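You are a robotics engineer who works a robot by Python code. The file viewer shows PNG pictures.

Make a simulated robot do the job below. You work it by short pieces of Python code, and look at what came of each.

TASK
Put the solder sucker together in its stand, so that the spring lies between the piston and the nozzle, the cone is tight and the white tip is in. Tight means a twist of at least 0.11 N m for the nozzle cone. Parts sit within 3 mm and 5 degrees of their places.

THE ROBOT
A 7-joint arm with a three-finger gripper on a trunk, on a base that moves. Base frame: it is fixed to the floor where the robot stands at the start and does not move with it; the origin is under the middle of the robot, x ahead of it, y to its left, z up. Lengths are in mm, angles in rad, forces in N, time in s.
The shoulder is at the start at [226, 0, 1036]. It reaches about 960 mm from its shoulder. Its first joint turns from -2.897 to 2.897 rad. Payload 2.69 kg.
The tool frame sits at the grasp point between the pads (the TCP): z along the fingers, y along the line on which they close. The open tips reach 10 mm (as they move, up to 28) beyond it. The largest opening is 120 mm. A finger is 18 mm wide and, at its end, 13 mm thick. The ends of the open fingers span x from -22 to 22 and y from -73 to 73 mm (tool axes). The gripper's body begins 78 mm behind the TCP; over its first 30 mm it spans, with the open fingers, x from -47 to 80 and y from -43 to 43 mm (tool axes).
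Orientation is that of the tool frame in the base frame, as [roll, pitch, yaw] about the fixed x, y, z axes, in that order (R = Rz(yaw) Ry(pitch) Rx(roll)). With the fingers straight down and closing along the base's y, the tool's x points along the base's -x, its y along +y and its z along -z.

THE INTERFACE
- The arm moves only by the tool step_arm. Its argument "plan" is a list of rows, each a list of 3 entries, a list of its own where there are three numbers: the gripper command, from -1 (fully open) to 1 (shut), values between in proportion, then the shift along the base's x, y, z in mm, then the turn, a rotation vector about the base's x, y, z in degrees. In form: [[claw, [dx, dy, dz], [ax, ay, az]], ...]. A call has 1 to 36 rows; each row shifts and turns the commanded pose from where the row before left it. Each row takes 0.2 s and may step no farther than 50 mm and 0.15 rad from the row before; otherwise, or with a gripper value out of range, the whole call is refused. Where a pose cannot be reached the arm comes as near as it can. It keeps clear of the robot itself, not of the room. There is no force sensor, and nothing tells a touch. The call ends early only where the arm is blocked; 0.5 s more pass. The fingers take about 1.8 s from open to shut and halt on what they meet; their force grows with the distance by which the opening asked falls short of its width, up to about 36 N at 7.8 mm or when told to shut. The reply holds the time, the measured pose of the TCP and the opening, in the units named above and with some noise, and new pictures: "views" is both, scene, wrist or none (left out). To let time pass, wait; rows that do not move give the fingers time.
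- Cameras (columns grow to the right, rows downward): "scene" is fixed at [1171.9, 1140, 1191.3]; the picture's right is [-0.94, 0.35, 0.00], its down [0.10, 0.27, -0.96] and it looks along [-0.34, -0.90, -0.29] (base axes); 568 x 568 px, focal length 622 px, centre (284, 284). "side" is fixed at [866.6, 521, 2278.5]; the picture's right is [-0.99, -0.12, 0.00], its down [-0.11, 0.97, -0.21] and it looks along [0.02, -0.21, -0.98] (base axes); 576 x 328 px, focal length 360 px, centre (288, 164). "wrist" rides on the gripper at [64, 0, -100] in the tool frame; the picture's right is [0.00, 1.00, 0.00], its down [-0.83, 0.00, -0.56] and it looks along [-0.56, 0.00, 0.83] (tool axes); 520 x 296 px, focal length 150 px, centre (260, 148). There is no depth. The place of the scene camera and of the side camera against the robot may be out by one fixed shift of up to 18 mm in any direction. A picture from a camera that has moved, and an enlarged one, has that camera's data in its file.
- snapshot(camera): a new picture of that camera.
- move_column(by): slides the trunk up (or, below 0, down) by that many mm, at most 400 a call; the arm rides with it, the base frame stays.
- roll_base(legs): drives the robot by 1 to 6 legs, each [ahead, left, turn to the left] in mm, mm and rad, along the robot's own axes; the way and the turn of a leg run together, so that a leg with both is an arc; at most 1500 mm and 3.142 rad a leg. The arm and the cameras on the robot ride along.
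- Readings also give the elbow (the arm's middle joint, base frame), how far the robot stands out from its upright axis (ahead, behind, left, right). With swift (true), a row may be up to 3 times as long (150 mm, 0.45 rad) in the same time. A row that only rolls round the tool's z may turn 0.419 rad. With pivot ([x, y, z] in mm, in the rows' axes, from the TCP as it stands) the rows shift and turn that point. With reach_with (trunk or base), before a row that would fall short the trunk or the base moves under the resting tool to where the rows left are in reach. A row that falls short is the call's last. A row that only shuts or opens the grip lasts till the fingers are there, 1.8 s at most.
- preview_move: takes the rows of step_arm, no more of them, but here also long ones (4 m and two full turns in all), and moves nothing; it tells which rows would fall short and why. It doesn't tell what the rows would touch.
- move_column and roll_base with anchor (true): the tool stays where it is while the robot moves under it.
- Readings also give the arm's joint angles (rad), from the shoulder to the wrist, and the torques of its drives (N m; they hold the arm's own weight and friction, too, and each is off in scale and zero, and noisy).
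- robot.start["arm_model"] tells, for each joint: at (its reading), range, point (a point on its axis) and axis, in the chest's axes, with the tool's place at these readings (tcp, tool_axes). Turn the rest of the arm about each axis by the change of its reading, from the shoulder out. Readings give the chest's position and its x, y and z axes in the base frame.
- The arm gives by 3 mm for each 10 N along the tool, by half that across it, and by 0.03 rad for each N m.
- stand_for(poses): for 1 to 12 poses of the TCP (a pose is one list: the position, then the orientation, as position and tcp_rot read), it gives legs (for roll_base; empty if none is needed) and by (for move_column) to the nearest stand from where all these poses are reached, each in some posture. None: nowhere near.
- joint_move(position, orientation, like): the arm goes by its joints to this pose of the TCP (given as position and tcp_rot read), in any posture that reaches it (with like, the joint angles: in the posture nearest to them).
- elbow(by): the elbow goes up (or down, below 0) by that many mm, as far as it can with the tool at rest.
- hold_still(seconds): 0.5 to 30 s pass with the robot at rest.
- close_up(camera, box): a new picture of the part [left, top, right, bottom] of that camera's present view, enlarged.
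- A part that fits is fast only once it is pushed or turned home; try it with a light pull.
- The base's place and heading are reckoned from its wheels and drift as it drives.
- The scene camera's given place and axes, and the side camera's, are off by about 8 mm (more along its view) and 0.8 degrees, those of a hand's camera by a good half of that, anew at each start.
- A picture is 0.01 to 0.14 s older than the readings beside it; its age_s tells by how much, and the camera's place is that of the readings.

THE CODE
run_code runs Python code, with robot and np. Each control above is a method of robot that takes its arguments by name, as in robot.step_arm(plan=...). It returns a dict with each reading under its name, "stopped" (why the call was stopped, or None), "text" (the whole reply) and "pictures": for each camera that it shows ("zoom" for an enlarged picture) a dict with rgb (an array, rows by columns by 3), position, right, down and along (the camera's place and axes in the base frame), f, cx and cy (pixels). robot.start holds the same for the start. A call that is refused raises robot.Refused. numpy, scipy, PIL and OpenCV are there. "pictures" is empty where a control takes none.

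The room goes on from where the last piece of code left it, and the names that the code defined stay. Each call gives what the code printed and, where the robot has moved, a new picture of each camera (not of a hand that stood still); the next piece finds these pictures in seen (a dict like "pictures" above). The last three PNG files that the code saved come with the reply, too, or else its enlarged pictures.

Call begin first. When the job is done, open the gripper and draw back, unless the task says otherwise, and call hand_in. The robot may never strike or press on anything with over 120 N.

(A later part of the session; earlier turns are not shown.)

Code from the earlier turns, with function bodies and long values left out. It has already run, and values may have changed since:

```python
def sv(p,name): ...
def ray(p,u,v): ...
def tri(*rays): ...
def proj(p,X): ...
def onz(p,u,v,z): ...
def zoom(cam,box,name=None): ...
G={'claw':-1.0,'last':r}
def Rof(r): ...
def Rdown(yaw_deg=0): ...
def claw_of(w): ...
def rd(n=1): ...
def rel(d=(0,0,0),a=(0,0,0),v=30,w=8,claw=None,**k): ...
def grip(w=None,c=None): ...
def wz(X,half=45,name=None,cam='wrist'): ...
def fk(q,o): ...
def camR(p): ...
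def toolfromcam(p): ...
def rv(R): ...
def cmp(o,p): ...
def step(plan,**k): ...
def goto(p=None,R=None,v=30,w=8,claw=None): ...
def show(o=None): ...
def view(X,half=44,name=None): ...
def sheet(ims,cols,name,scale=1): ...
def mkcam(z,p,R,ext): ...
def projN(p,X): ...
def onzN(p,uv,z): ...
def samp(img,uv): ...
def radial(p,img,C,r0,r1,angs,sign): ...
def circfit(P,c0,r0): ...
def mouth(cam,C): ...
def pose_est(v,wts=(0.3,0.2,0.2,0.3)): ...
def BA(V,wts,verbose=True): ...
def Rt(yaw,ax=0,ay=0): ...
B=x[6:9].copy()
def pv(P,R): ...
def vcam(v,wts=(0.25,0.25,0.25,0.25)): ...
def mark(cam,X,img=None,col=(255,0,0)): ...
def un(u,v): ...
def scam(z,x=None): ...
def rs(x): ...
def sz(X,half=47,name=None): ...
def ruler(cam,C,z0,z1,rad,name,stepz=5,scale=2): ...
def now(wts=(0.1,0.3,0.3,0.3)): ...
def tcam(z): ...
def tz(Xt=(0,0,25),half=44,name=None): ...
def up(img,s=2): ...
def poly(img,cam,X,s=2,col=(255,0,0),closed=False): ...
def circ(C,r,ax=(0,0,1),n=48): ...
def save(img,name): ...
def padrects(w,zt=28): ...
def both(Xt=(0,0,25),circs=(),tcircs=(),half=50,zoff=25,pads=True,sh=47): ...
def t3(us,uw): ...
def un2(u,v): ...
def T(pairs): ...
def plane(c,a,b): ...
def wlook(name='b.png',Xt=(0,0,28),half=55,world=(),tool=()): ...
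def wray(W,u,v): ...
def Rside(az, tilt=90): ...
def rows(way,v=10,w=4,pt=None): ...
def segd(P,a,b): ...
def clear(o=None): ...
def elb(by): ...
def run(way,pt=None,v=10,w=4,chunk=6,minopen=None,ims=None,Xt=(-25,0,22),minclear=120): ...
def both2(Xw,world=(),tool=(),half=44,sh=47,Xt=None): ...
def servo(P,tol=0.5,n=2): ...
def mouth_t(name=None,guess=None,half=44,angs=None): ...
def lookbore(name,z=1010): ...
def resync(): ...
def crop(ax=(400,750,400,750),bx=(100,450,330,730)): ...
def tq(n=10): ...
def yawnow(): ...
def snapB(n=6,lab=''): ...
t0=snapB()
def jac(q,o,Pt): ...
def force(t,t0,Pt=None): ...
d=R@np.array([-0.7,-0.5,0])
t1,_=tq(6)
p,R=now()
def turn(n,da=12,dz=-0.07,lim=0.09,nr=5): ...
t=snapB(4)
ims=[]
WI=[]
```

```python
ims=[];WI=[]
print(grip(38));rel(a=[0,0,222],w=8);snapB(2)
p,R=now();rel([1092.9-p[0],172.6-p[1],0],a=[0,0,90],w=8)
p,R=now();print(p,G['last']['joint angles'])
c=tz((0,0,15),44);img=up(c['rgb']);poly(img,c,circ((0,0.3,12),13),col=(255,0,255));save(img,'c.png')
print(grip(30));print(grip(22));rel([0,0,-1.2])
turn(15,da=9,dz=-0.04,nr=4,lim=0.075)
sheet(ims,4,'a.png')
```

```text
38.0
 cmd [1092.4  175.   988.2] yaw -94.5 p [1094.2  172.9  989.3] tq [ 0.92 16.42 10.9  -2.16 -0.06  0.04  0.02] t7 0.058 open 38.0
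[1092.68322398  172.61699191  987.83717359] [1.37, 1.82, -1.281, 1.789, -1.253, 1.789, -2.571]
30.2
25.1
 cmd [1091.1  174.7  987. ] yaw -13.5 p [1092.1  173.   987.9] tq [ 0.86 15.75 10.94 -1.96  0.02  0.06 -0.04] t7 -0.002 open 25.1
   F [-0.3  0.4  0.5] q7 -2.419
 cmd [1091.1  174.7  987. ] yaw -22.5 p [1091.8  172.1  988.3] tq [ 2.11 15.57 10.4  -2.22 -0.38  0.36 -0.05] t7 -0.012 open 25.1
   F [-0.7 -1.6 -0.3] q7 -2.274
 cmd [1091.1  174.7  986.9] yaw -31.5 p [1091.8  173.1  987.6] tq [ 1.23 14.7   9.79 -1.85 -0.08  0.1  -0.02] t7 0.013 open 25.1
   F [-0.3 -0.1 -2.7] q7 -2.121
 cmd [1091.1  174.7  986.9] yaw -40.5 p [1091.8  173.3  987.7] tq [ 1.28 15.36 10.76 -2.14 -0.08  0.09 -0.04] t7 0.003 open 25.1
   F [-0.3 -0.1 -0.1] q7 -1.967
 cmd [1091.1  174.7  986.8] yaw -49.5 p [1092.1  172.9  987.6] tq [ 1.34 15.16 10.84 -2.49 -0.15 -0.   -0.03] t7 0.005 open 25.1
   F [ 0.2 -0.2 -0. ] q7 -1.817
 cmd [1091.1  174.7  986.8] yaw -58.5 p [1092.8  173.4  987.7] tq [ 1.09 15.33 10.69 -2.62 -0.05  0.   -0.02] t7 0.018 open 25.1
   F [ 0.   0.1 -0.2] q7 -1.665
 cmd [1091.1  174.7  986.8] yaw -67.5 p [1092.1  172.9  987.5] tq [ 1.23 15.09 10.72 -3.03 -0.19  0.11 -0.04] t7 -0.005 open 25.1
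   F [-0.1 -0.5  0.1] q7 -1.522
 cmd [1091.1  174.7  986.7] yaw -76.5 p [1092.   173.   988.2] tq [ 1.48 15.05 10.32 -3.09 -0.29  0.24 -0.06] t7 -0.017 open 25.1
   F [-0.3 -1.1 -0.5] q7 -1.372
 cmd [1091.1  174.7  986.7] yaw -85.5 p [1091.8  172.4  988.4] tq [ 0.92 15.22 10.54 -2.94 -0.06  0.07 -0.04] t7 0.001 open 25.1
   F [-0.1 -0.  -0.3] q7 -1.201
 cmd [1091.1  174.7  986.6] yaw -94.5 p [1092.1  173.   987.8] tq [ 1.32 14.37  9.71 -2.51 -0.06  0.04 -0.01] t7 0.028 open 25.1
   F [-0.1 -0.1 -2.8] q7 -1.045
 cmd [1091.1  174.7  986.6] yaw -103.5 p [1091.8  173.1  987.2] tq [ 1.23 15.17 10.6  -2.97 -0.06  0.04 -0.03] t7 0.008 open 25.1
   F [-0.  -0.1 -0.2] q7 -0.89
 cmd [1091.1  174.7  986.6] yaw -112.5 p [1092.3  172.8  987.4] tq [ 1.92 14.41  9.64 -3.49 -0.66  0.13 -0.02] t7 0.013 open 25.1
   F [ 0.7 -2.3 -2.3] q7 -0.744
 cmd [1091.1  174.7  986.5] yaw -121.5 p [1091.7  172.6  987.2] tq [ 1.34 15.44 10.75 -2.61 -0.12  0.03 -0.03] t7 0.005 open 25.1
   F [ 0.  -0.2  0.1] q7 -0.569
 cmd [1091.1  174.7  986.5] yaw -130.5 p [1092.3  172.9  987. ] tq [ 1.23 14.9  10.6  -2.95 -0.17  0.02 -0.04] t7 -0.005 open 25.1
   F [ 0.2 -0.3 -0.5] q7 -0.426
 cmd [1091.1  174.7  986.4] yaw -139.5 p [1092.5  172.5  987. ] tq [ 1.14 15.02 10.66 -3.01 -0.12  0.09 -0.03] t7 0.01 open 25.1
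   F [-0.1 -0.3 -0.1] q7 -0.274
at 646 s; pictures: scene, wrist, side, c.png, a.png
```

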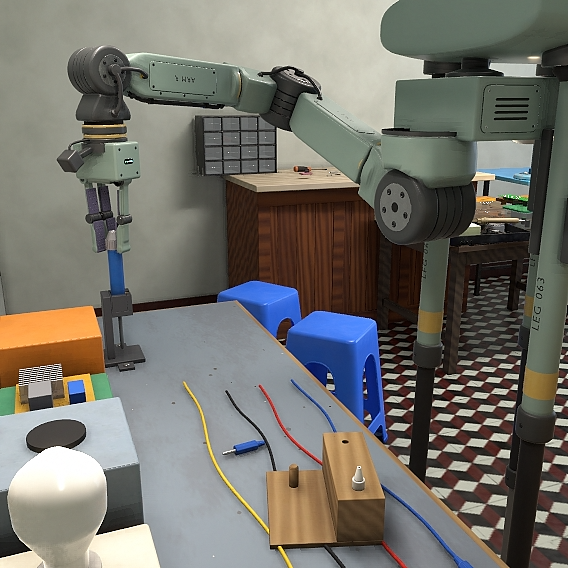

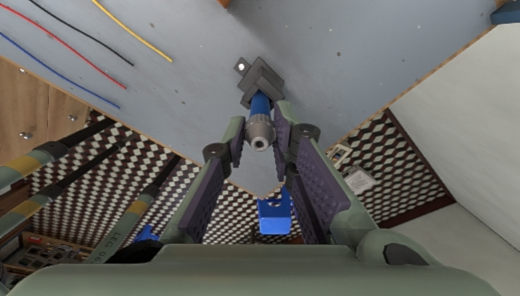

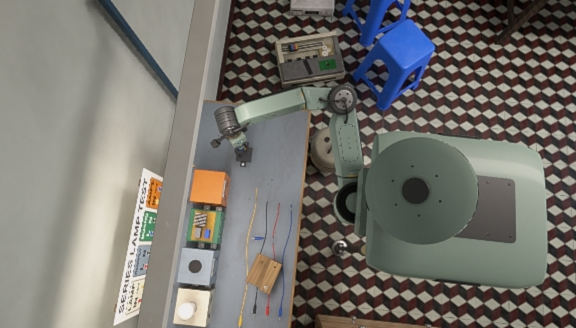

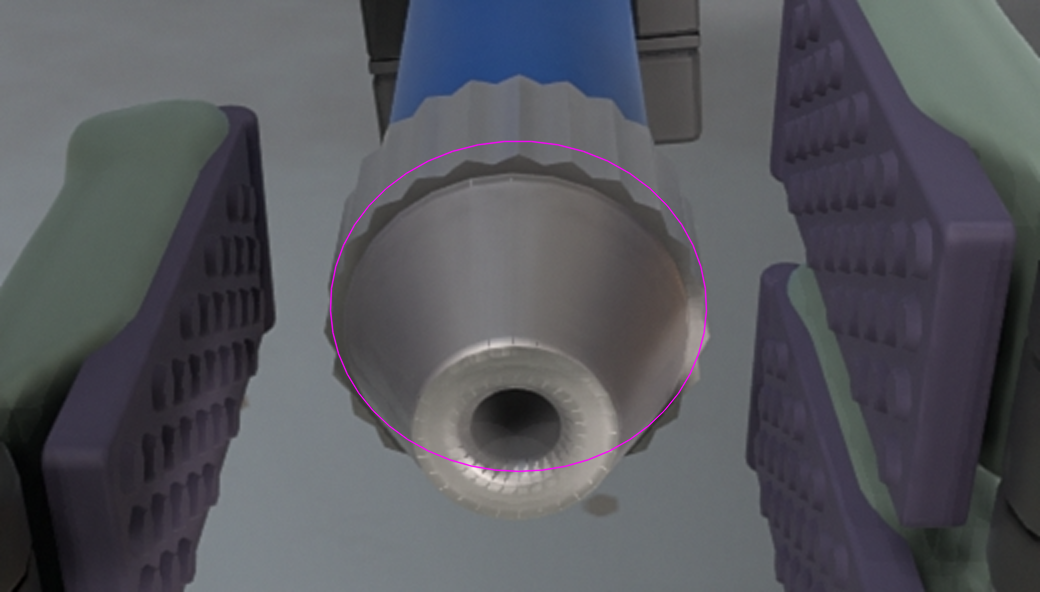

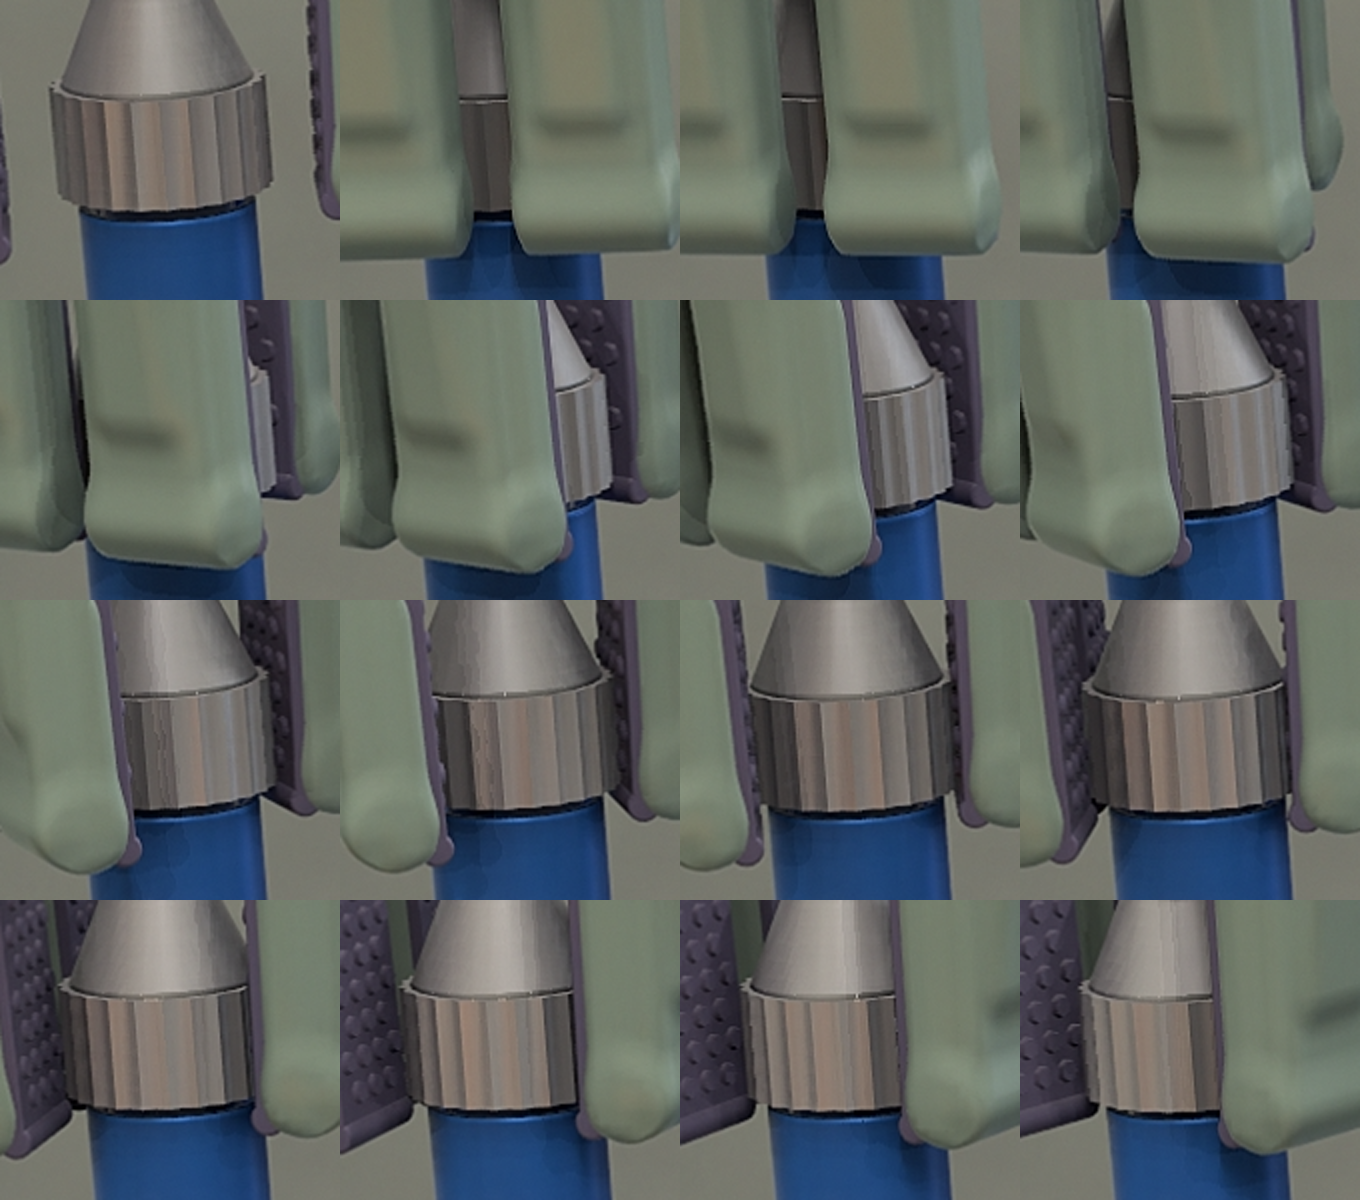

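```python
ims=[];WI=[]
rel([0.9,0,-1.2])
turn(24,da=6,dz=-0.025,nr=4,lim=0.075)
sheet(ims[-8:],4,'a.png');sheet(WI[-8:],4,'b.png',0.65)
```

```text
cmd [1092.   174.7  985.2] yaw -145.5 p [1093.   172.9  987.6] tq [ 1.   14.6   9.82 -2.2  -0.08  0.03 -0.  ] t7 0.036 open 25.1
   F [ 0.   0.  -2.7] q7 -0.147
 cmd [1092.   174.7  985.2] yaw -151.5 p [1093.3  172.9  987.7] tq [ 1.21 14.23  8.96 -2.44 -0.3  -0.02 -0.03] t7 0.008 open 25.1
   F [ 0.6 -0.7 -4.6] q7 -0.052
 cmd [1092.   174.7  985.2] yaw -157.5 p [1092.8  172.8  987.5] tq [ 1.02 14.01  9.11 -2.19 -0.1  -0.06 -0.  ] t7 0.033 open 25.1
   F [ 0.4  0.  -4.7] q7 0.049
 cmd [1092.   174.7  985.1] yaw -163.5 p [1092.7  173.   987.1] tq [ 1.11 13.81  9.1  -2.5  -0.12 -0.05 -0.04] t7 0.003 open 25.1
   F [ 0.4 -0.1 -4.7] q7 0.147
 cmd [1092.   174.7  985.1] yaw -169.5 p [1092.7  172.8  987.5] tq [ 1.22 14.    8.88 -1.7   0.05  0.13 -0.02] t7 0.018 open 25.1
   F [-0.6  0.2 -5.1] q7 0.274
 cmd [1092.   174.7  985.1] yaw -175.5 p [1092.6  171.9  987.4] tq [ 1.89 14.43  9.43 -2.54 -0.42  0.3  -0.  ] t7 0.033 open 25.1
   F [-0.3 -1.6 -3. ] q7 0.365
 cmd [1092.   174.7  985.1] yaw 178.5 p [1092.9  172.9  987.6] tq [ 1.07 14.61  9.63 -2.47 -0.07  0.1  -0.02] t7 0.013 open 25.1
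   F [-0.2 -0.1 -2.8] q7 0.469
 cmd [1092.   174.7  985. ] yaw 172.5 p [1092.7  172.7  986.9] tq [ 1.2  14.21  9.8  -2.22  0.01  0.14 -0.02] t7 0.02 open 25.1
   F [-0.5  0.1 -2.8] q7 0.569
 cmd [1092.   174.7  985. ] yaw 166.5 p [1092.8  172.8  986.7] tq [ 1.25 14.65  9.65 -2.51 -0.09  0.1  -0.  ] t7 0.033 open 25.1
   F [-0.2 -0.2 -2.7] q7 0.681
 cmd [1092.   174.7  985. ] yaw 160.5 p [1092.7  173.1  987.1] tq [ 1.03 14.38  9.52 -2.28  0.03  0.1  -0.01] t7 0.03 open 25.1
   F [-0.4  0.2 -3.3] q7 0.784
 cmd [1092.   174.7  985. ] yaw 154.5 p [1093.4  172.6  987.4] tq [ 1.3  14.46  9.53 -2.38 -0.01  0.16 -0.01] t7 0.033 open 25.1
   F [-0.6 -0.1 -3. ] q7 0.89
 cmd [1092.   174.7  984.9] yaw 148.5 p [1093.3  172.7  987.2] tq [ 1.15 14.5   9.71 -2.05  0.06  0.08 -0.01] t7 0.028 open 25.1
   F [-0.4  0.3 -2.9] q7 0.988
 cmd [1092.   174.7  984.9] yaw 142.5 p [1093.2  172.9  987.3] tq [ 1.12 14.54  9.69 -2.18 -0.06  0.09 -0.03] t7 0.01 open 25.1
   F [-0.2 -0.  -2.9] q7 1.105
 cmd [1092.   174.7  984.9] yaw 136.5 p [1092.6  172.4  987.2] tq [ 1.16 14.34  9.56 -2.04  0.02  0.1  -0.  ] t7 0.036 open 25.1
   F [-0.4  0.2 -3.3] q7 1.197
 cmd [1092.   174.7  984.9] yaw 130.5 p [1092.7  172.6  986.9] tq [ 1.09 14.3   9.64 -2.43 -0.05  0.11 -0.02] t7 0.013 open 25.1
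   F [-0.3 -0.  -3. ] q7 1.311
 cmd [1092.   174.7  984.8] yaw 124.5 p [1092.7  172.4  987.1] tq [ 1.14 14.43  9.52 -2.18  0.03  0.1  -0.02] t7 0.023 open 25.1
   F [-0.4  0.2 -3.3] q7 1.412
 cmd [1092.   174.7  984.8] yaw 118.5 p [1092.8  172.6  986.7] tq [ 1.19 14.51  9.42 -2.5  -0.07  0.16 -0.04] t7 0.001 open 25.1
   F [-0.4 -0.2 -3.2] q7 1.508
 cmd [1092.   174.7  984.8] yaw 112.5 p [1092.7  171.8  986.6] tq [ 1.05 14.48  9.51 -2.02  0.12  0.15 -0.02] t7 0.02 open 25.1
   F [-0.7  0.5 -3.2] q7 1.632
 cmd [1092.   174.7  984.8] yaw 106.5 p [1092.6  172.3  986.7] tq [ 1.12 14.19  9.87 -2.26 -0.    0.01 -0.03] t7 0.008 open 25.1
   F [-0.1  0.3 -2.8] q7 1.731
 cmd [1092.   174.7  984.7] yaw 100.5 p [1092.6  172.3  986.5] tq [ 0.87 14.39  9.74 -2.14  0.1   0.02 -0.02] t7 0.023 open 24.9
   F [-0.2  0.6 -3. ] q7 1.829
 cmd [1092.   174.7  984.7] yaw 94.5 p [1092.8  171.7  986.8] tq [ 1.03 14.3   9.55 -2.35  0.07  0.12 -0.03] t7 0.003 open 24.9
   F [-0.5  0.3 -3.2] q7 1.927
 cmd [1092.   174.7  984.7] yaw 88.5 p [1092.4  171.8  986.5] tq [ 1.06 14.57  9.7  -2.18  0.08  0.14 -0.02] t7 0.023 open 24.9
   F [-0.6  0.3 -2.7] q7 2.049
 cmd [1092.   174.7  984.7] yaw 82.5 p [1092.1  171.5  986.7] tq [ 1.08 14.48  9.54 -2.28 -0.03  0.09 -0.  ] t7 0.036 open 24.9
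   F [-0.3  0.1 -3.2] q7 2.147
 cmd [1092.   174.7  984.6] yaw 76.5 p [1092.7  172.2  986.1] tq [ 0.75 14.27  9.69 -2.24  0.1  -0.02 -0.  ] t7 0.033 open 24.9
   F [-0.1  0.7 -3.2] q7 2.246
at 700 s; pictures: scene, wrist, side, a.png, b.png
```

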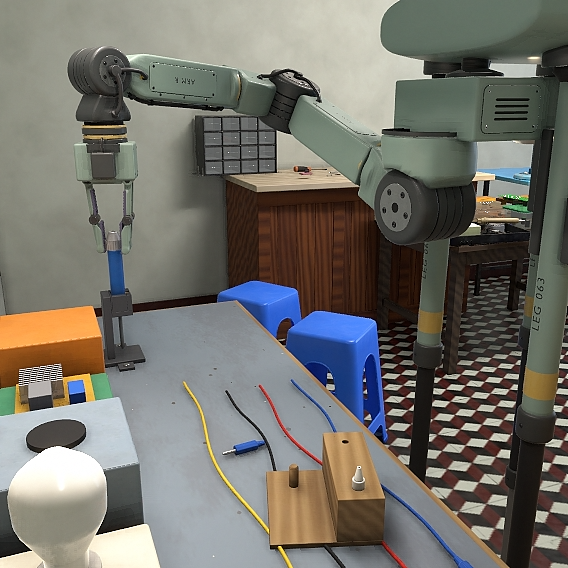

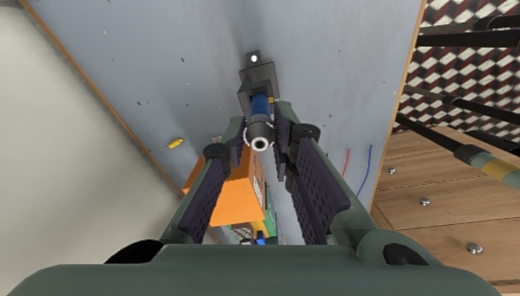

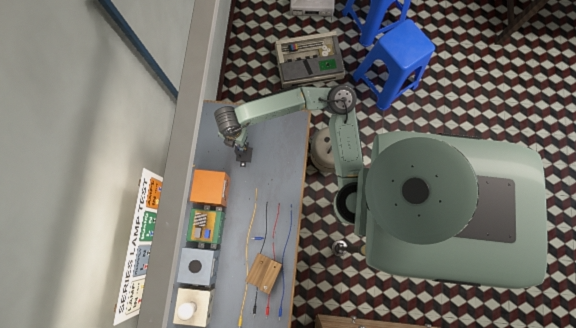

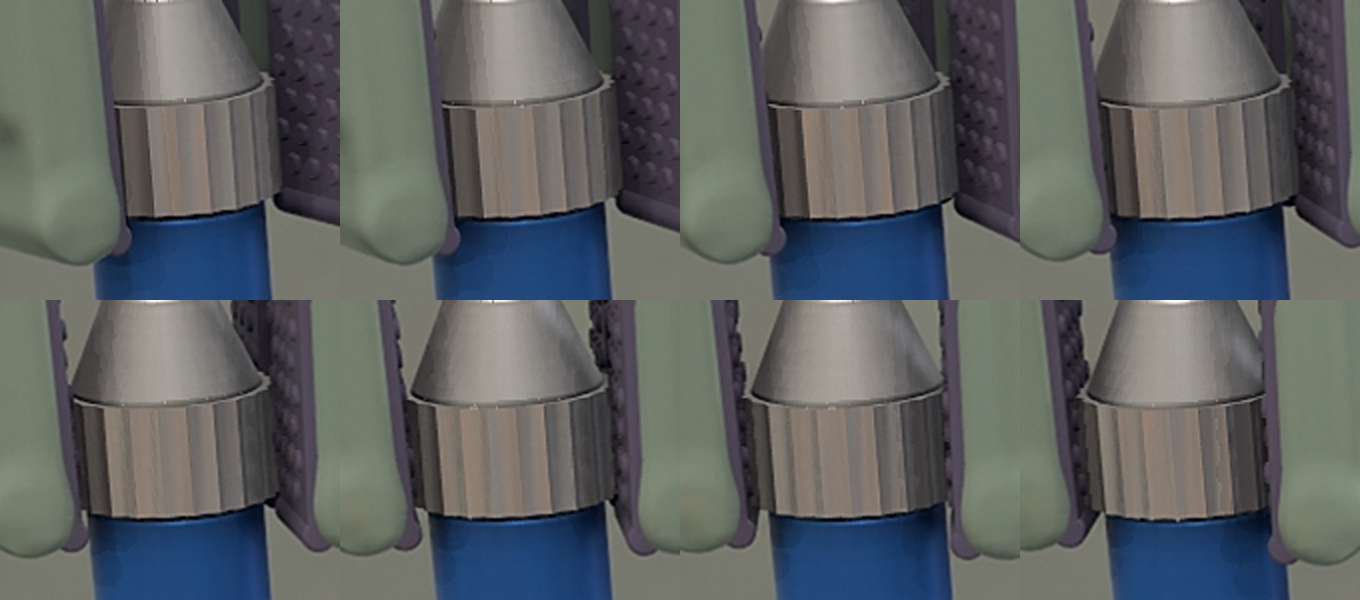

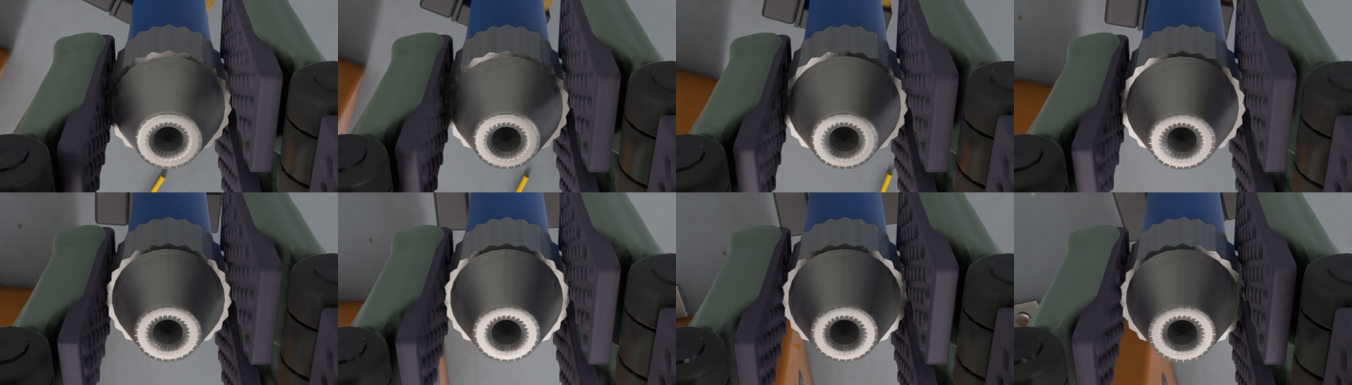

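```python
ims=[];WI=[]
rel([0,0,1.5]);print(grip(38));rel(a=[0,0,189],w=8);snapB(2)
p,R=now();rel([1093.0-p[0],172.8-p[1],988.2-p[2]],a=[0,0,40],w=8)
p,R=now();print(p,G['last']['joint angles'])
c=tz((0,0,15),44);img=up(c['rgb']);poly(img,c,circ((0,0.3,12),13),col=(255,0,255));save(img,'c.png')
print(grip(30));print(grip(22));rel([0,0,-1.8])
turn(24,da=5,dz=-0.02,nr=4,lim=0.075)
sheet(ims[:1]+ims[-7:],4,'a.png');sheet(WI[-8:],4,'b.png',0.65)
```

```text
38.0
 cmd [1092.   174.7  986.1] yaw -94.5 p [1092.6  172.6  987.5] tq [ 1.25 16.29 10.7  -1.82 -0.02 -0.04  0.  ] t7 0.043 open 38.0
[1092.93330112  172.68859446  987.82538899] [1.379, 1.852, -1.302, 1.789, -1.232, 1.763, -1.712]
30.1
25.1
 cmd [1092.4  174.9  985. ] yaw -59.5 p [1093.1  172.9  987.4] tq [ 0.61 14.2   9.34 -1.43  0.1  -0.26 -0.01] t7 0.03 open 25.1
   F [ 0.6  1.1 -4.5] q7 -1.627
 cmd [1092.4  174.9  985. ] yaw -64.5 p [1092.7  172.3  987.8] tq [ 0.86 14.46  9.28 -1.75 -0.06 -0.14 -0.  ] t7 0.036 open 25.1
   F [ 0.5  0.4 -4.2] q7 -1.543
 cmd [1092.4  174.9  985. ] yaw -69.5 p [1092.6  172.6  987.9] tq [ 0.52 14.38  9.36 -1.77  0.14 -0.24 -0.01] t7 0.028 open 25.1
   F [ 0.5  1.2 -4.2] q7 -1.461
 cmd [1092.4  174.9  984.9] yaw -74.5 p [1093.2  172.7  987.7] tq [ 0.7  14.03  9.42 -1.78  0.06 -0.25 -0.02] t7 0.02 open 25.1
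   F [ 0.7  0.9 -4.4] q7 -1.375
 cmd [1092.4  174.9  984.9] yaw -79.5 p [1093.4  172.5  987.6] tq [ 1.04 14.85 10.01 -2.12 -0.19 -0.27  0.  ] t7 0.043 open 25.1
   F [ 1.1  0.1 -2.5] q7 -1.288
 cmd [1092.4  174.9  984.9] yaw -84.5 p [1093.3  172.9  987.3] tq [ 1.02 14.32  9.94 -2.02 -0.05 -0.05 -0.01] t7 0.03 open 25.1
   F [ 0.2  0.3 -2.8] q7 -1.208
 cmd [1092.4  174.9  984.9] yaw -89.5 p [1092.9  173.3  987.2] tq [ 0.65 14.62 10.15 -1.93  0.11 -0.25 -0.03] t7 0.005 open 25.1
   F [ 0.6  1.1 -2.5] q7 -1.124
 cmd [1092.4  174.9  984.9] yaw -94.5 p [1093.1  173.1  987.4] tq [ 0.62 14.6   9.92 -2.12  0.1  -0.12 -0.02] t7 0.02 open 25.1
   F [ 0.2  0.9 -2.7] q7 -1.037
 cmd [1092.4  174.9  984.8] yaw -99.5 p [1092.9  173.3  987. ] tq [ 1.   14.34  9.61 -2.3   0.   -0.06  0.  ] t7 0.043 open 25.1
   F [ 0.2  0.3 -3.3] q7 -0.96
 cmd [1092.4  174.9  984.8] yaw -104.5 p [1092.6  173.7  987.2] tq [ 0.74 14.61  9.84 -2.27  0.   -0.11  0.  ] t7 0.043 open 25.1
   F [ 0.4  0.5 -2.8] q7 -0.874
 cmd [1092.4  174.9  984.8] yaw -109.5 p [1092.5  173.6  987.4] tq [ 0.73 13.64  8.98 -1.9   0.11 -0.11 -0.01] t7 0.026 open 25.1
   F [ 0.2  0.8 -5.4] q7 -0.792
 cmd [1092.4  174.9  984.8] yaw -114.5 p [1092.8  173.   986.6] tq [ 0.8  13.78  9.07 -2.01 -0.   -0.19 -0.01] t7 0.028 open 24.7
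   F [ 0.6  0.6 -5.2] q7 -0.702
 cmd [1092.4  174.9  984.8] yaw -119.5 p [1093.4  172.6  986.9] tq [ 1.09 14.46  9.77 -2.42 -0.12 -0.11 -0.03] t7 0.005 open 24.7
   F [ 0.5  0.  -3. ] q7 -0.621
 cmd [1092.4  174.9  984.7] yaw -124.5 p [1093.   172.4  986.8] tq [ 1.16 14.37  9.56 -2.61 -0.04 -0.01  0.01] t7 0.046 open 24.7
   F [ 0.1  0.1 -3.2] q7 -0.536
 cmd [1092.4  174.9  984.7] yaw -129.5 p [1092.7  172.5  987.1] tq [ 1.06 14.39  9.77 -2.28 -0.06 -0.08 -0.01] t7 0.026 open 24.7
   F [ 0.3  0.2 -3. ] q7 -0.429
 cmd [1092.4  174.9  984.7] yaw -134.5 p [1092.5  172.6  986.9] tq [ 1.13 14.34  9.7  -2.26 -0.04 -0.02 -0.02] t7 0.02 open 24.7
   F [ 0.1  0.1 -3.1] q7 -0.344
 cmd [1092.4  174.9  984.7] yaw -139.5 p [1093.   172.7  987.4] tq [ 1.02 14.48  9.74 -2.46 -0.16 -0.1  -0.01] t7 0.028 open 24.7
   F [ 0.6 -0.1 -3. ] q7 -0.264
 cmd [1092.4  174.9  984.7] yaw -144.5 p [1092.9  173.1  987. ] tq [ 1.04 14.44  9.85 -2.38 -0.04 -0.1  -0.02] t7 0.013 open 24.7
   F [ 0.4  0.3 -2.8] q7 -0.178
 cmd [1092.4  174.9  984.6] yaw -149.5 p [1092.3  172.6  987. ] tq [ 1.02 14.27  9.68 -2.41  0.01  0.02 -0.03] t7 0.008 open 24.7
   F [-0.1  0.3 -3.1] q7 -0.096
 cmd [1092.4  174.9  984.6] yaw -154.5 p [1092.7  173.3  986.4] tq [ 0.55 14.54  9.79 -1.79  0.18 -0.2  -0.01] t7 0.03 open 24.7
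   F [ 0.3  1.2 -3.3] q7 0.012
 cmd [1092.4  174.9  984.6] yaw -159.5 p [1093.   172.8  986.6] tq [ 1.14 14.3   9.64 -2.12 -0.1  -0.06 -0.02] t7 0.013 open 24.7
   F [ 0.3  0.1 -3.4] q7 0.091
 cmd [1092.4  174.9  984.6] yaw -164.5 p [1092.5  172.8  987. ] tq [ 1.02 14.62  9.57 -2.4  -0.09 -0.03 -0.02] t7 0.023 open 24.7
   F [ 0.2  0.  -3.2] q7 0.173
 cmd [1092.4  174.9  984.6] yaw -169.5 p [1093.   172.9  986.9] tq [ 0.9  15.04 10.62 -2.91 -0.08  0.02 -0.05] t7 -0.009 open 24.7
   F [ 0.1  0.  -0.4] q7 0.257
 cmd [1092.4  174.9  984.5] yaw -174.5 p [1092.4  172.6  986.6] tq [ 1.22 14.45  9.62 -2.43 -0.07  0.05 -0.02] t7 0.018 open 24.7
   F [-0.1 -0.1 -3. ] q7 0.344
at 765 s; pictures: scene, wrist, side, c.png, a.png, b.png
```

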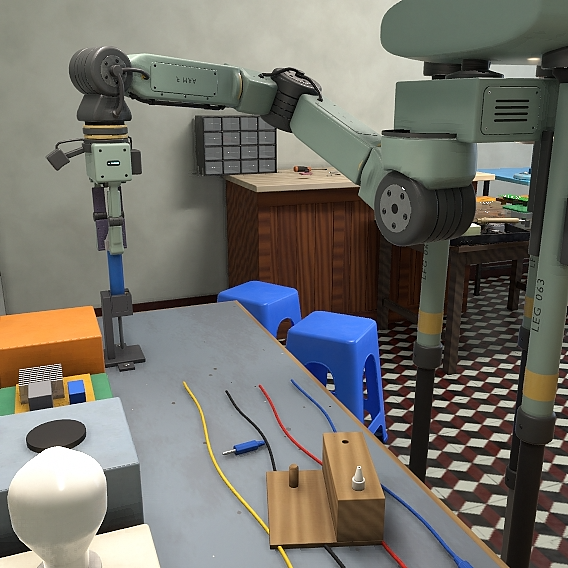

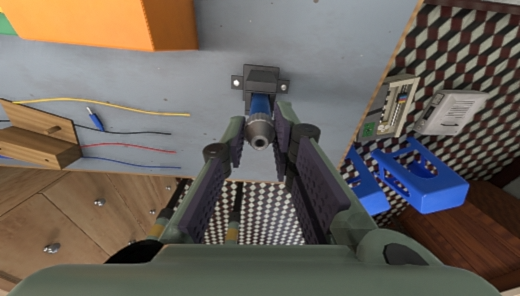

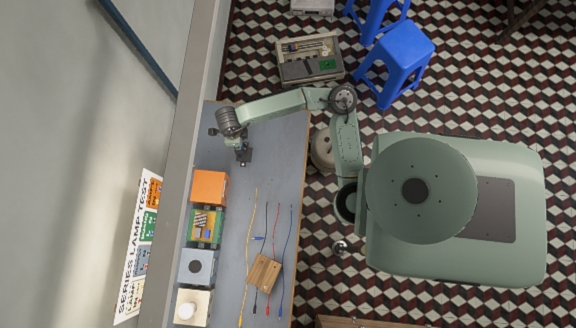

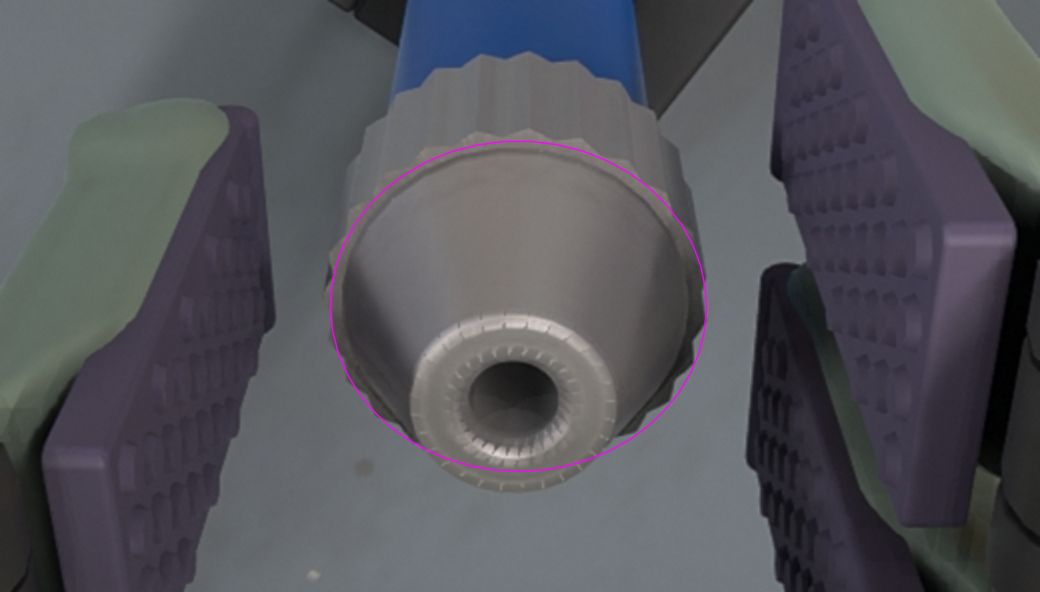

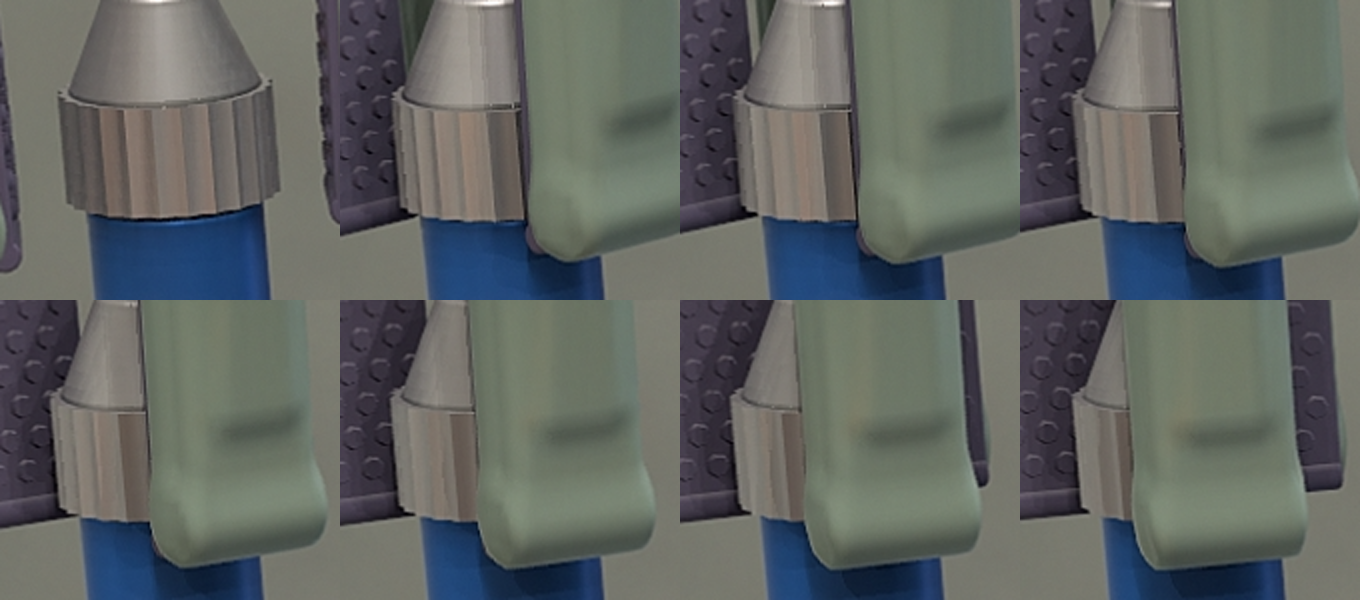

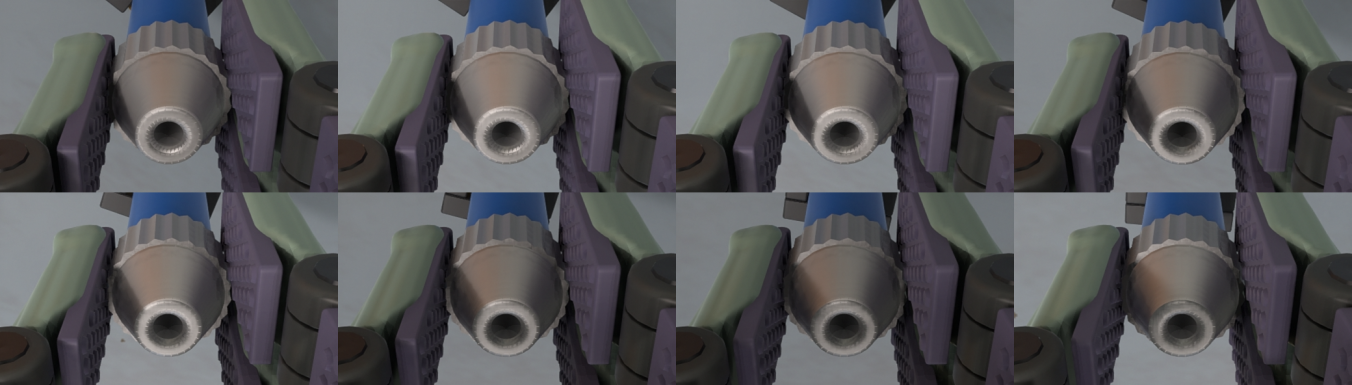

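```python
ims=[];WI=[]
rel([0,0,-0.4])
turn(28,da=5,dz=-0.02,nr=4,lim=0.075)
sheet(ims[-8:],4,'a.png');sheet(WI[-8:],4,'b.png',0.65)
```

```text
cmd [1092.4  174.9  984.1] yaw -179.5 p [1093.   173.   986.4] tq [ 0.96 14.76  9.73 -2.65 -0.17 -0.11 -0.01] t7 0.03 open 24.7
   F [ 0.7 -0.1 -2.7] q7 0.445
 cmd [1092.4  174.9  984.1] yaw 175.5 p [1092.7  172.8  986. ] tq [ 1.14 14.36  9.67 -2.22 -0.1   0.04 -0.03] t7 0.01 open 24.7
   F [ 0.  -0.1 -3.1] q7 0.524
 cmd [1092.4  174.9  984.1] yaw 170.5 p [1092.7  172.9  986.4] tq [ 1.14 15.01 10.75 -2.91 -0.15  0.03 -0.03] t7 0.01 open 24.7
   F [ 0.1 -0.3 -0.1] q7 0.607
 cmd [1092.4  174.9  984.1] yaw 165.5 p [1092.5  173.2  986.2] tq [ 0.98 14.67  9.74 -2.46  0.02  0.06 -0.02] t7 0.018 open 24.7
   F [-0.2  0.2 -2.6] q7 0.693
 cmd [1092.4  174.9  984. ] yaw 160.5 p [1092.3  173.1  986. ] tq [ 1.22 14.4   9.6  -2.4  -0.03  0.13 -0.03] t7 0.008 open 24.7
   F [-0.4 -0.1 -3. ] q7 0.775
 cmd [1092.4  174.9  984. ] yaw 155.5 p [1093.3  172.5  986.4] tq [ 0.92 15.26 10.77 -2.99 -0.12 -0.08 -0.07] t7 -0.032 open 24.7
   F [ 0.5  0.  -0. ] q7 0.883
 cmd [1092.4  174.9  984. ] yaw 150.5 p [1093.1  171.9  986.5] tq [ 1.98 14.59  9.52 -2.69 -0.45  0.29 -0.04] t7 0.003 open 24.7
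   F [-0.3 -1.8 -2.6] q7 0.965
 cmd [1092.4  174.9  984. ] yaw 145.5 p [1094.   172.3  986.3] tq [ 1.16 14.98  9.78 -2.88 -0.34 -0.16 -0.02] t7 0.018 open 24.7
   F [ 1.1 -0.6 -2.4] q7 1.042
 cmd [1092.4  174.9  984. ] yaw 140.5 p [1093.4  172.8  986.4] tq [ 1.99 14.39  9.36 -2.69 -0.38  0.37 -0.03] t7 0.01 open 24.7
   F [-0.7 -1.7 -3. ] q7 1.126
 cmd [1092.4  174.9  983.9] yaw 135.5 p [1093.6  172.4  986.5] tq [ 1.25 14.54  9.38 -2.94 -0.38  0.   -0.02] t7 0.016 open 24.7
   F [ 0.6 -1.1 -3.3] q7 1.208
 cmd [1092.4  174.9  983.9] yaw 130.5 p [1093.9  172.5  986.6] tq [ 1.12 14.67  9.54 -2.78 -0.39 -0.06 -0.02] t7 0.02 open 24.7
   F [ 0.9 -0.9 -3.1] q7 1.302
 cmd [1092.4  174.9  983.9] yaw 125.5 p [1093.6  172.8  986.8] tq [ 1.35 14.3   9.52 -2.42 -0.1   0.12 -0.04] t7 0.001 open 24.7
   F [-0.3 -0.3 -3.2] q7 1.389
 cmd [1092.4  174.9  983.9] yaw 120.5 p [1093.4  172.7  986.5] tq [ 1.19 14.98 10.73 -2.96 -0.12  0.15 -0.04] t7 0.003 open 24.7
   F [-0.3 -0.3  0.1] q7 1.47
 cmd [1092.4  174.9  983.9] yaw 115.5 p [1093.2  172.7  986.8] tq [ 1.18 14.96  9.82 -2.16 -0.02  0.05 -0.04] t7 0.003 open 24.7
   F [-0.2  0.1 -2.4] q7 1.576
 cmd [1092.4  174.9  983.8] yaw 110.5 p [1093.   172.3  986.5] tq [ 1.23 15.13 10.6  -2.88 -0.2   0.18 -0.04] t7 0.0 open 24.7
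   F [-0.3 -0.6 -0.1] q7 1.66
 cmd [1092.4  174.9  983.8] yaw 105.5 p [1094.   172.7  986.5] tq [ 1.07 15.46 10.94 -3.23 -0.38 -0.18 -0.04] t7 -0.002 open 24.7
   F [ 1.3 -0.7  0.4] q7 1.738
 cmd [1092.4  174.9  983.8] yaw 100.5 p [1093.2  172.4  986.5] tq [ 1.37 14.5   9.43 -2.66 -0.11  0.29 -0.05] t7 -0.01 open 24.7
   F [-0.8 -0.6 -2.9] q7 1.822
 cmd [1092.4  174.9  983.8] yaw 95.5 p [1093.4  171.8  986.8] tq [ 1.56 14.37  9.36 -2.72 -0.24  0.16 -0.03] t7 0.005 open 24.7
   F [-0.2 -0.9 -3.3] q7 1.902
 cmd [1092.4  174.9  983.8] yaw 90.5 p [1092.5  171.9  987. ] tq [ 1.98 14.45  9.25 -2.54 -0.4   0.42 -0.02] t7 0.02 open 24.7
   F [-0.8 -1.7 -3.2] q7 2.012
 cmd [1092.4  174.9  983.7] yaw 85.5 p [1092.4  172.1  986.7] tq [ 1.65 15.08 10.46 -3.02 -0.28  0.22 -0.04] t7 -0.007 open 24.7
   F [-0.3 -1.1 -0.3] q7 2.091
 cmd [1092.4  174.9  983.7] yaw 80.5 p [1093.2  172.2  986.5] tq [ 1.29 15.2  10.72 -2.98 -0.13  0.01  0.  ] t7 0.04 open 24.7
   F [ 0.1 -0.2  0. ] q7 2.171
 cmd [1092.4  174.9  983.7] yaw 75.5 p [1093.2  172.4  986.4] tq [ 1.18 14.4   9.6  -2.79 -0.08  0.14 -0.01] t7 0.026 open 24.7
   F [-0.3 -0.3 -2.8] q7 2.255
 cmd [1092.4  174.9  983.7] yaw 70.5 p [1092.9  172.2  986.1] tq [ 1.16 14.86 10.5  -2.95 -0.09  0.09 -0.04] t7 -0.002 open 24.7
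   F [-0.2 -0.2 -0.6] q7 2.337
 cmd [1092.4  174.9  983.7] yaw 65.5 p [1093.   172.6  986.1] tq [ 0.84 14.48  9.72 -2.45  0.04  0.08 -0.02] t7 0.023 open 24.7
   F [-0.3  0.3 -2.7] q7 2.436
 cmd [1092.4  174.9  983.6] yaw 60.5 p [1093.5  172.7  986.5] tq [ 1.12 15.04 10.77 -2.96 -0.02  0.08 -0.06] t7 -0.017 open 24.7
   F [-0.2  0.1  0.1] q7 2.52
 cmd [1092.4  174.9  983.6] yaw 55.5 p [1093.   172.3  986.6] tq [ 1.   14.84 10.7  -3.02 -0.07  0.05 -0.03] t7 0.01 open 24.7
   F [-0.  -0.  -0.2] q7 2.602
 cmd [1092.4  174.9  983.6] yaw 50.5 p [1093.   172.5  986.3] tq [ 1.03 15.07 10.56 -3.04 -0.02  0.03 -0.  ] t7 0.033 open 24.7
   F [-0.1  0.1 -0.3] q7 2.683
 cmd [1092.4  174.9  983.6] yaw 45.5 p [1092.6  171.9  986.5] tq [ 1.33 14.75 10.38 -3.31 -0.18  0.15  0.02] t7 0.058 open 24.7
   F [-0.2 -0.6 -0.6] q7 2.761
at 826 s; pictures: scene, wrist, side, a.png, b.png
```

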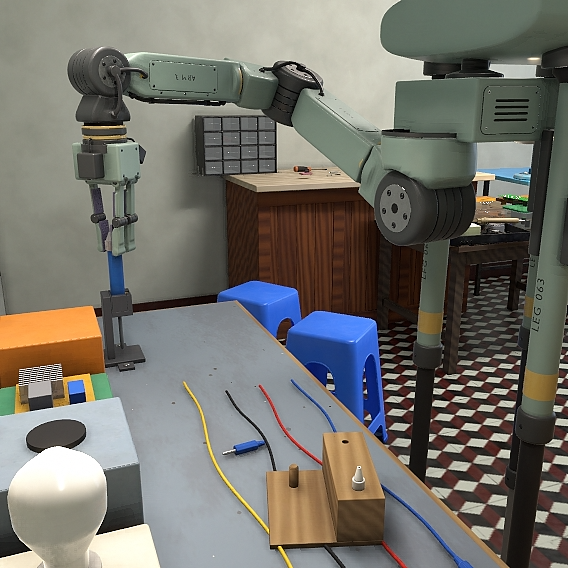

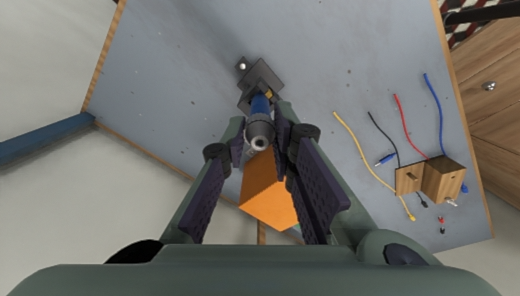

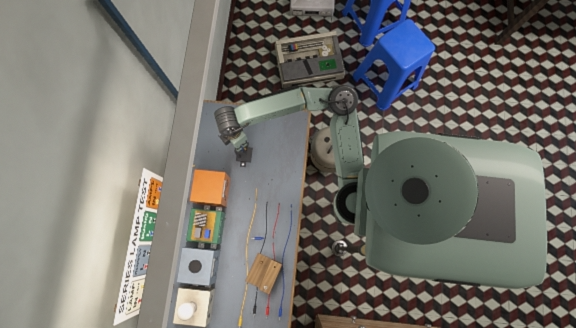

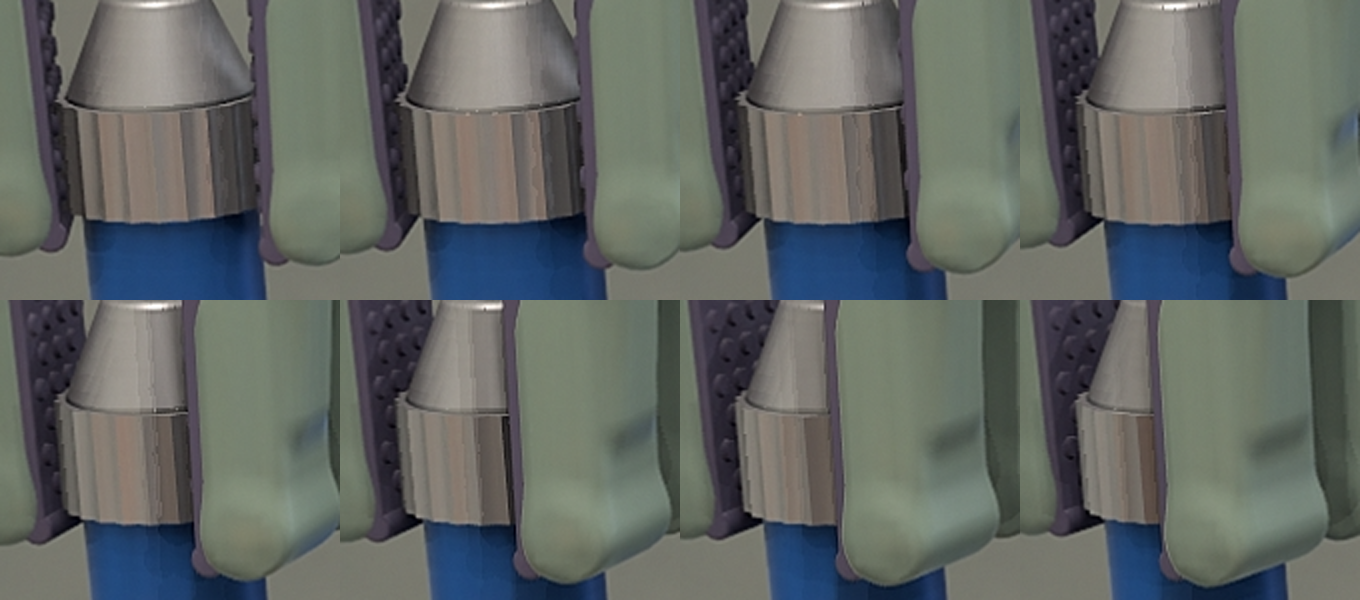

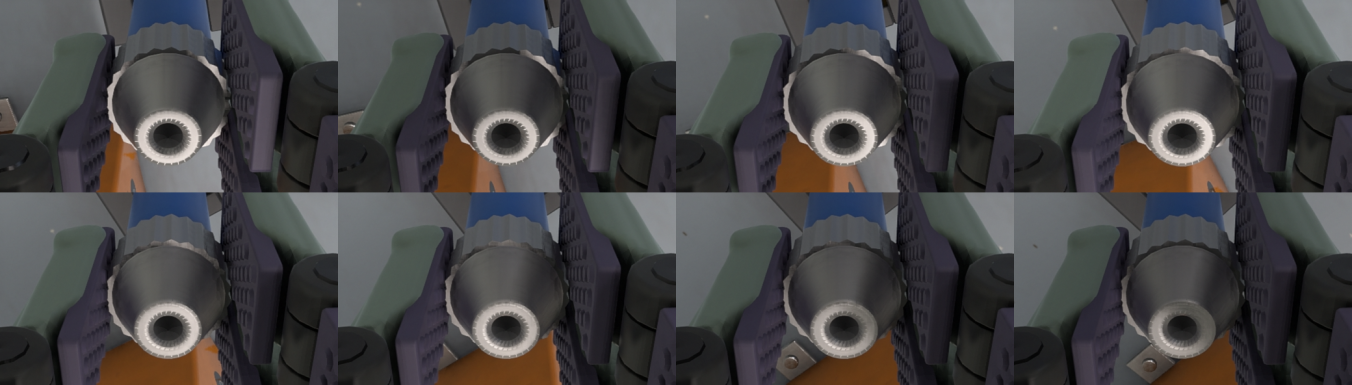

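```python
ims=[];WI=[]
snapB(15)
print(grip(38));snapB(10);rel(a=[0,0,250],w=8)
p,R=now();rel([1093.0-p[0],172.7-p[1],987.6-p[2]])
snapB(15)
c=tz((0,0,15),44);img=up(c['rgb']);poly(img,c,circ((0,0.3,12),13),col=(255,0,255));save(img,'c.png')
print(grip(30));print(grip(22));rel([0,0,-1.5]);snapB(10)
turn(14,da=2,dz=0,nr=8,lim=0.12)
sheet(ims[-8:],4,'a.png');sheet(WI[-8:],4,'b.png',0.65)
```

```text
cmd [1092.4  174.9  983.6] yaw 45.5 p [1092.6  171.9  986.5] tq [ 1.42 14.96 10.44 -3.31 -0.15  0.14  0.03] t7 0.069 open 24.7
38.1
 cmd [1092.4  174.9  983.6] yaw 45.5 p [1092.7  171.8  986.4] tq [ 1.21 14.81 10.38 -3.22 -0.07  0.07 -0.05] t7 -0.013 open 38.1
 cmd [1091.6  174.8  985. ] yaw -64.5 p [1092.2  172.6  986.9] tq [ 1.16 15.72 10.81 -1.99 -0.04  0.01 -0.04] t7 0.001 open 38.1
29.9
25.2
 cmd [1091.6  174.8  983.5] yaw -64.5 p [1091.2  172.7  986.6] tq [ 1.6  15.1   9.7  -2.   -0.28  0.23 -0.02] t7 0.015 open 25.2
 cmd [1091.6  174.8  983.5] yaw -66.5 p [1091.8  172.6  986.5] tq [ 1.63 15.03  9.76 -1.89 -0.19  0.15  0.02] t7 0.063 open 24.9
   F [-0.3 -0.6 -2.4] q7 -1.501
 cmd [1091.6  174.8  983.5] yaw -68.5 p [1092.1  172.5  987. ] tq [ 1.43 14.89  9.71 -2.   -0.14  0.15  0.03] t7 0.07 open 24.9
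   F [-0.3 -0.4 -2.5] q7 -1.468
 cmd [1091.6  174.8  983.5] yaw -70.5 p [1091.9  172.5  986.8] tq [ 1.58 14.92  9.61 -1.91 -0.18  0.15  0.06] t7 0.094 open 24.9
   F [-0.3 -0.6 -2.7] q7 -1.436
 cmd [1091.6  174.8  983.5] yaw -72.5 p [1091.8  172.5  986.5] tq [ 1.54 14.82  9.56 -2.06 -0.15  0.18  0.05] t7 0.085 open 24.9
   F [-0.4 -0.5 -2.8] q7 -1.405
 cmd [1091.6  174.8  983.5] yaw -74.5 p [1092.1  172.2  986.5] tq [ 1.54 14.74  9.77 -2.04 -0.24  0.11  0.07] t7 0.107 open 24.9
   F [-0.  -0.7 -2.6] q7 -1.37
 cmd [1091.6  174.8  983.5] yaw -76.5 p [1091.9  172.3  986.4] tq [ 1.53 14.8   9.76 -1.95 -0.08  0.19  0.08] t7 0.113 open 24.9
   F [-0.6 -0.3 -2.4] q7 -1.339
 cmd [1091.6  174.8  983.5] yaw -78.5 p [1092.1  172.1  986.3] tq [ 1.12 14.73  9.77 -2.02 -0.03  0.06  0.06] t7 0.097 open 25.6
   F [-0.2  0.1 -2.6] q7 -1.304
 cmd [1091.6  174.8  983.5] yaw -80.5 p [1092.2  172.7  986.3] tq [ 1.36 14.82  9.77 -1.98 -0.05  0.11  0.07] t7 0.107 open 25.6
   F [-0.4 -0.1 -2.5] q7 -1.269
 cmd [1091.6  174.8  983.5] yaw -82.5 p [1092.4  172.9  986.6] tq [ 1.36 14.76  9.78 -2.02 -0.08  0.11  0.06] t7 0.096 open 25.6
   F [-0.3 -0.2 -2.5] q7 -1.237
 cmd [1091.6  174.8  983.5] yaw -84.5 p [1092.3  173.2  986.6] tq [ 1.18 15.37 10.82 -2.4   0.01 -0.03  0.07] t7 0.106 open 25.6
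   F [-0.   0.3  0.1] q7 -1.203
 cmd [1091.6  174.8  983.5] yaw -86.5 p [1092.2  173.1  986.3] tq [ 1.04 15.43 10.9  -2.38 -0.02 -0.05  0.05] t7 0.09 open 25.6
   F [0.1 0.3 0.2] q7 -1.166
 cmd [1091.6  174.8  983.5] yaw -88.5 p [1092.5  173.3  986.4] tq [ 1.08 15.43 10.92 -2.32  0.01  0.    0.05] t7 0.084 open 25.6
   F [-0.1  0.3  0.3] q7 -1.134
 cmd [1091.6  174.8  983.5] yaw -90.5 p [1092.3  172.4  986.5] tq [ 1.03 15.32 10.84 -2.32  0.01 -0.06  0.03] t7 0.07 open 25.2
   F [ 0.1  0.4 -0.1] q7 -1.098
 cmd [1091.6  174.8  983.5] yaw -92.5 p [1092.3  172.9  986.5] tq [ 1.03 15.35 10.95 -2.37 -0.06 -0.05  0.02] t7 0.054 open 25.2
   F [0.2 0.2 0.2] q7 -1.066
at 897 s; pictures: scene, wrist, side, c.png, a.png, b.png
```

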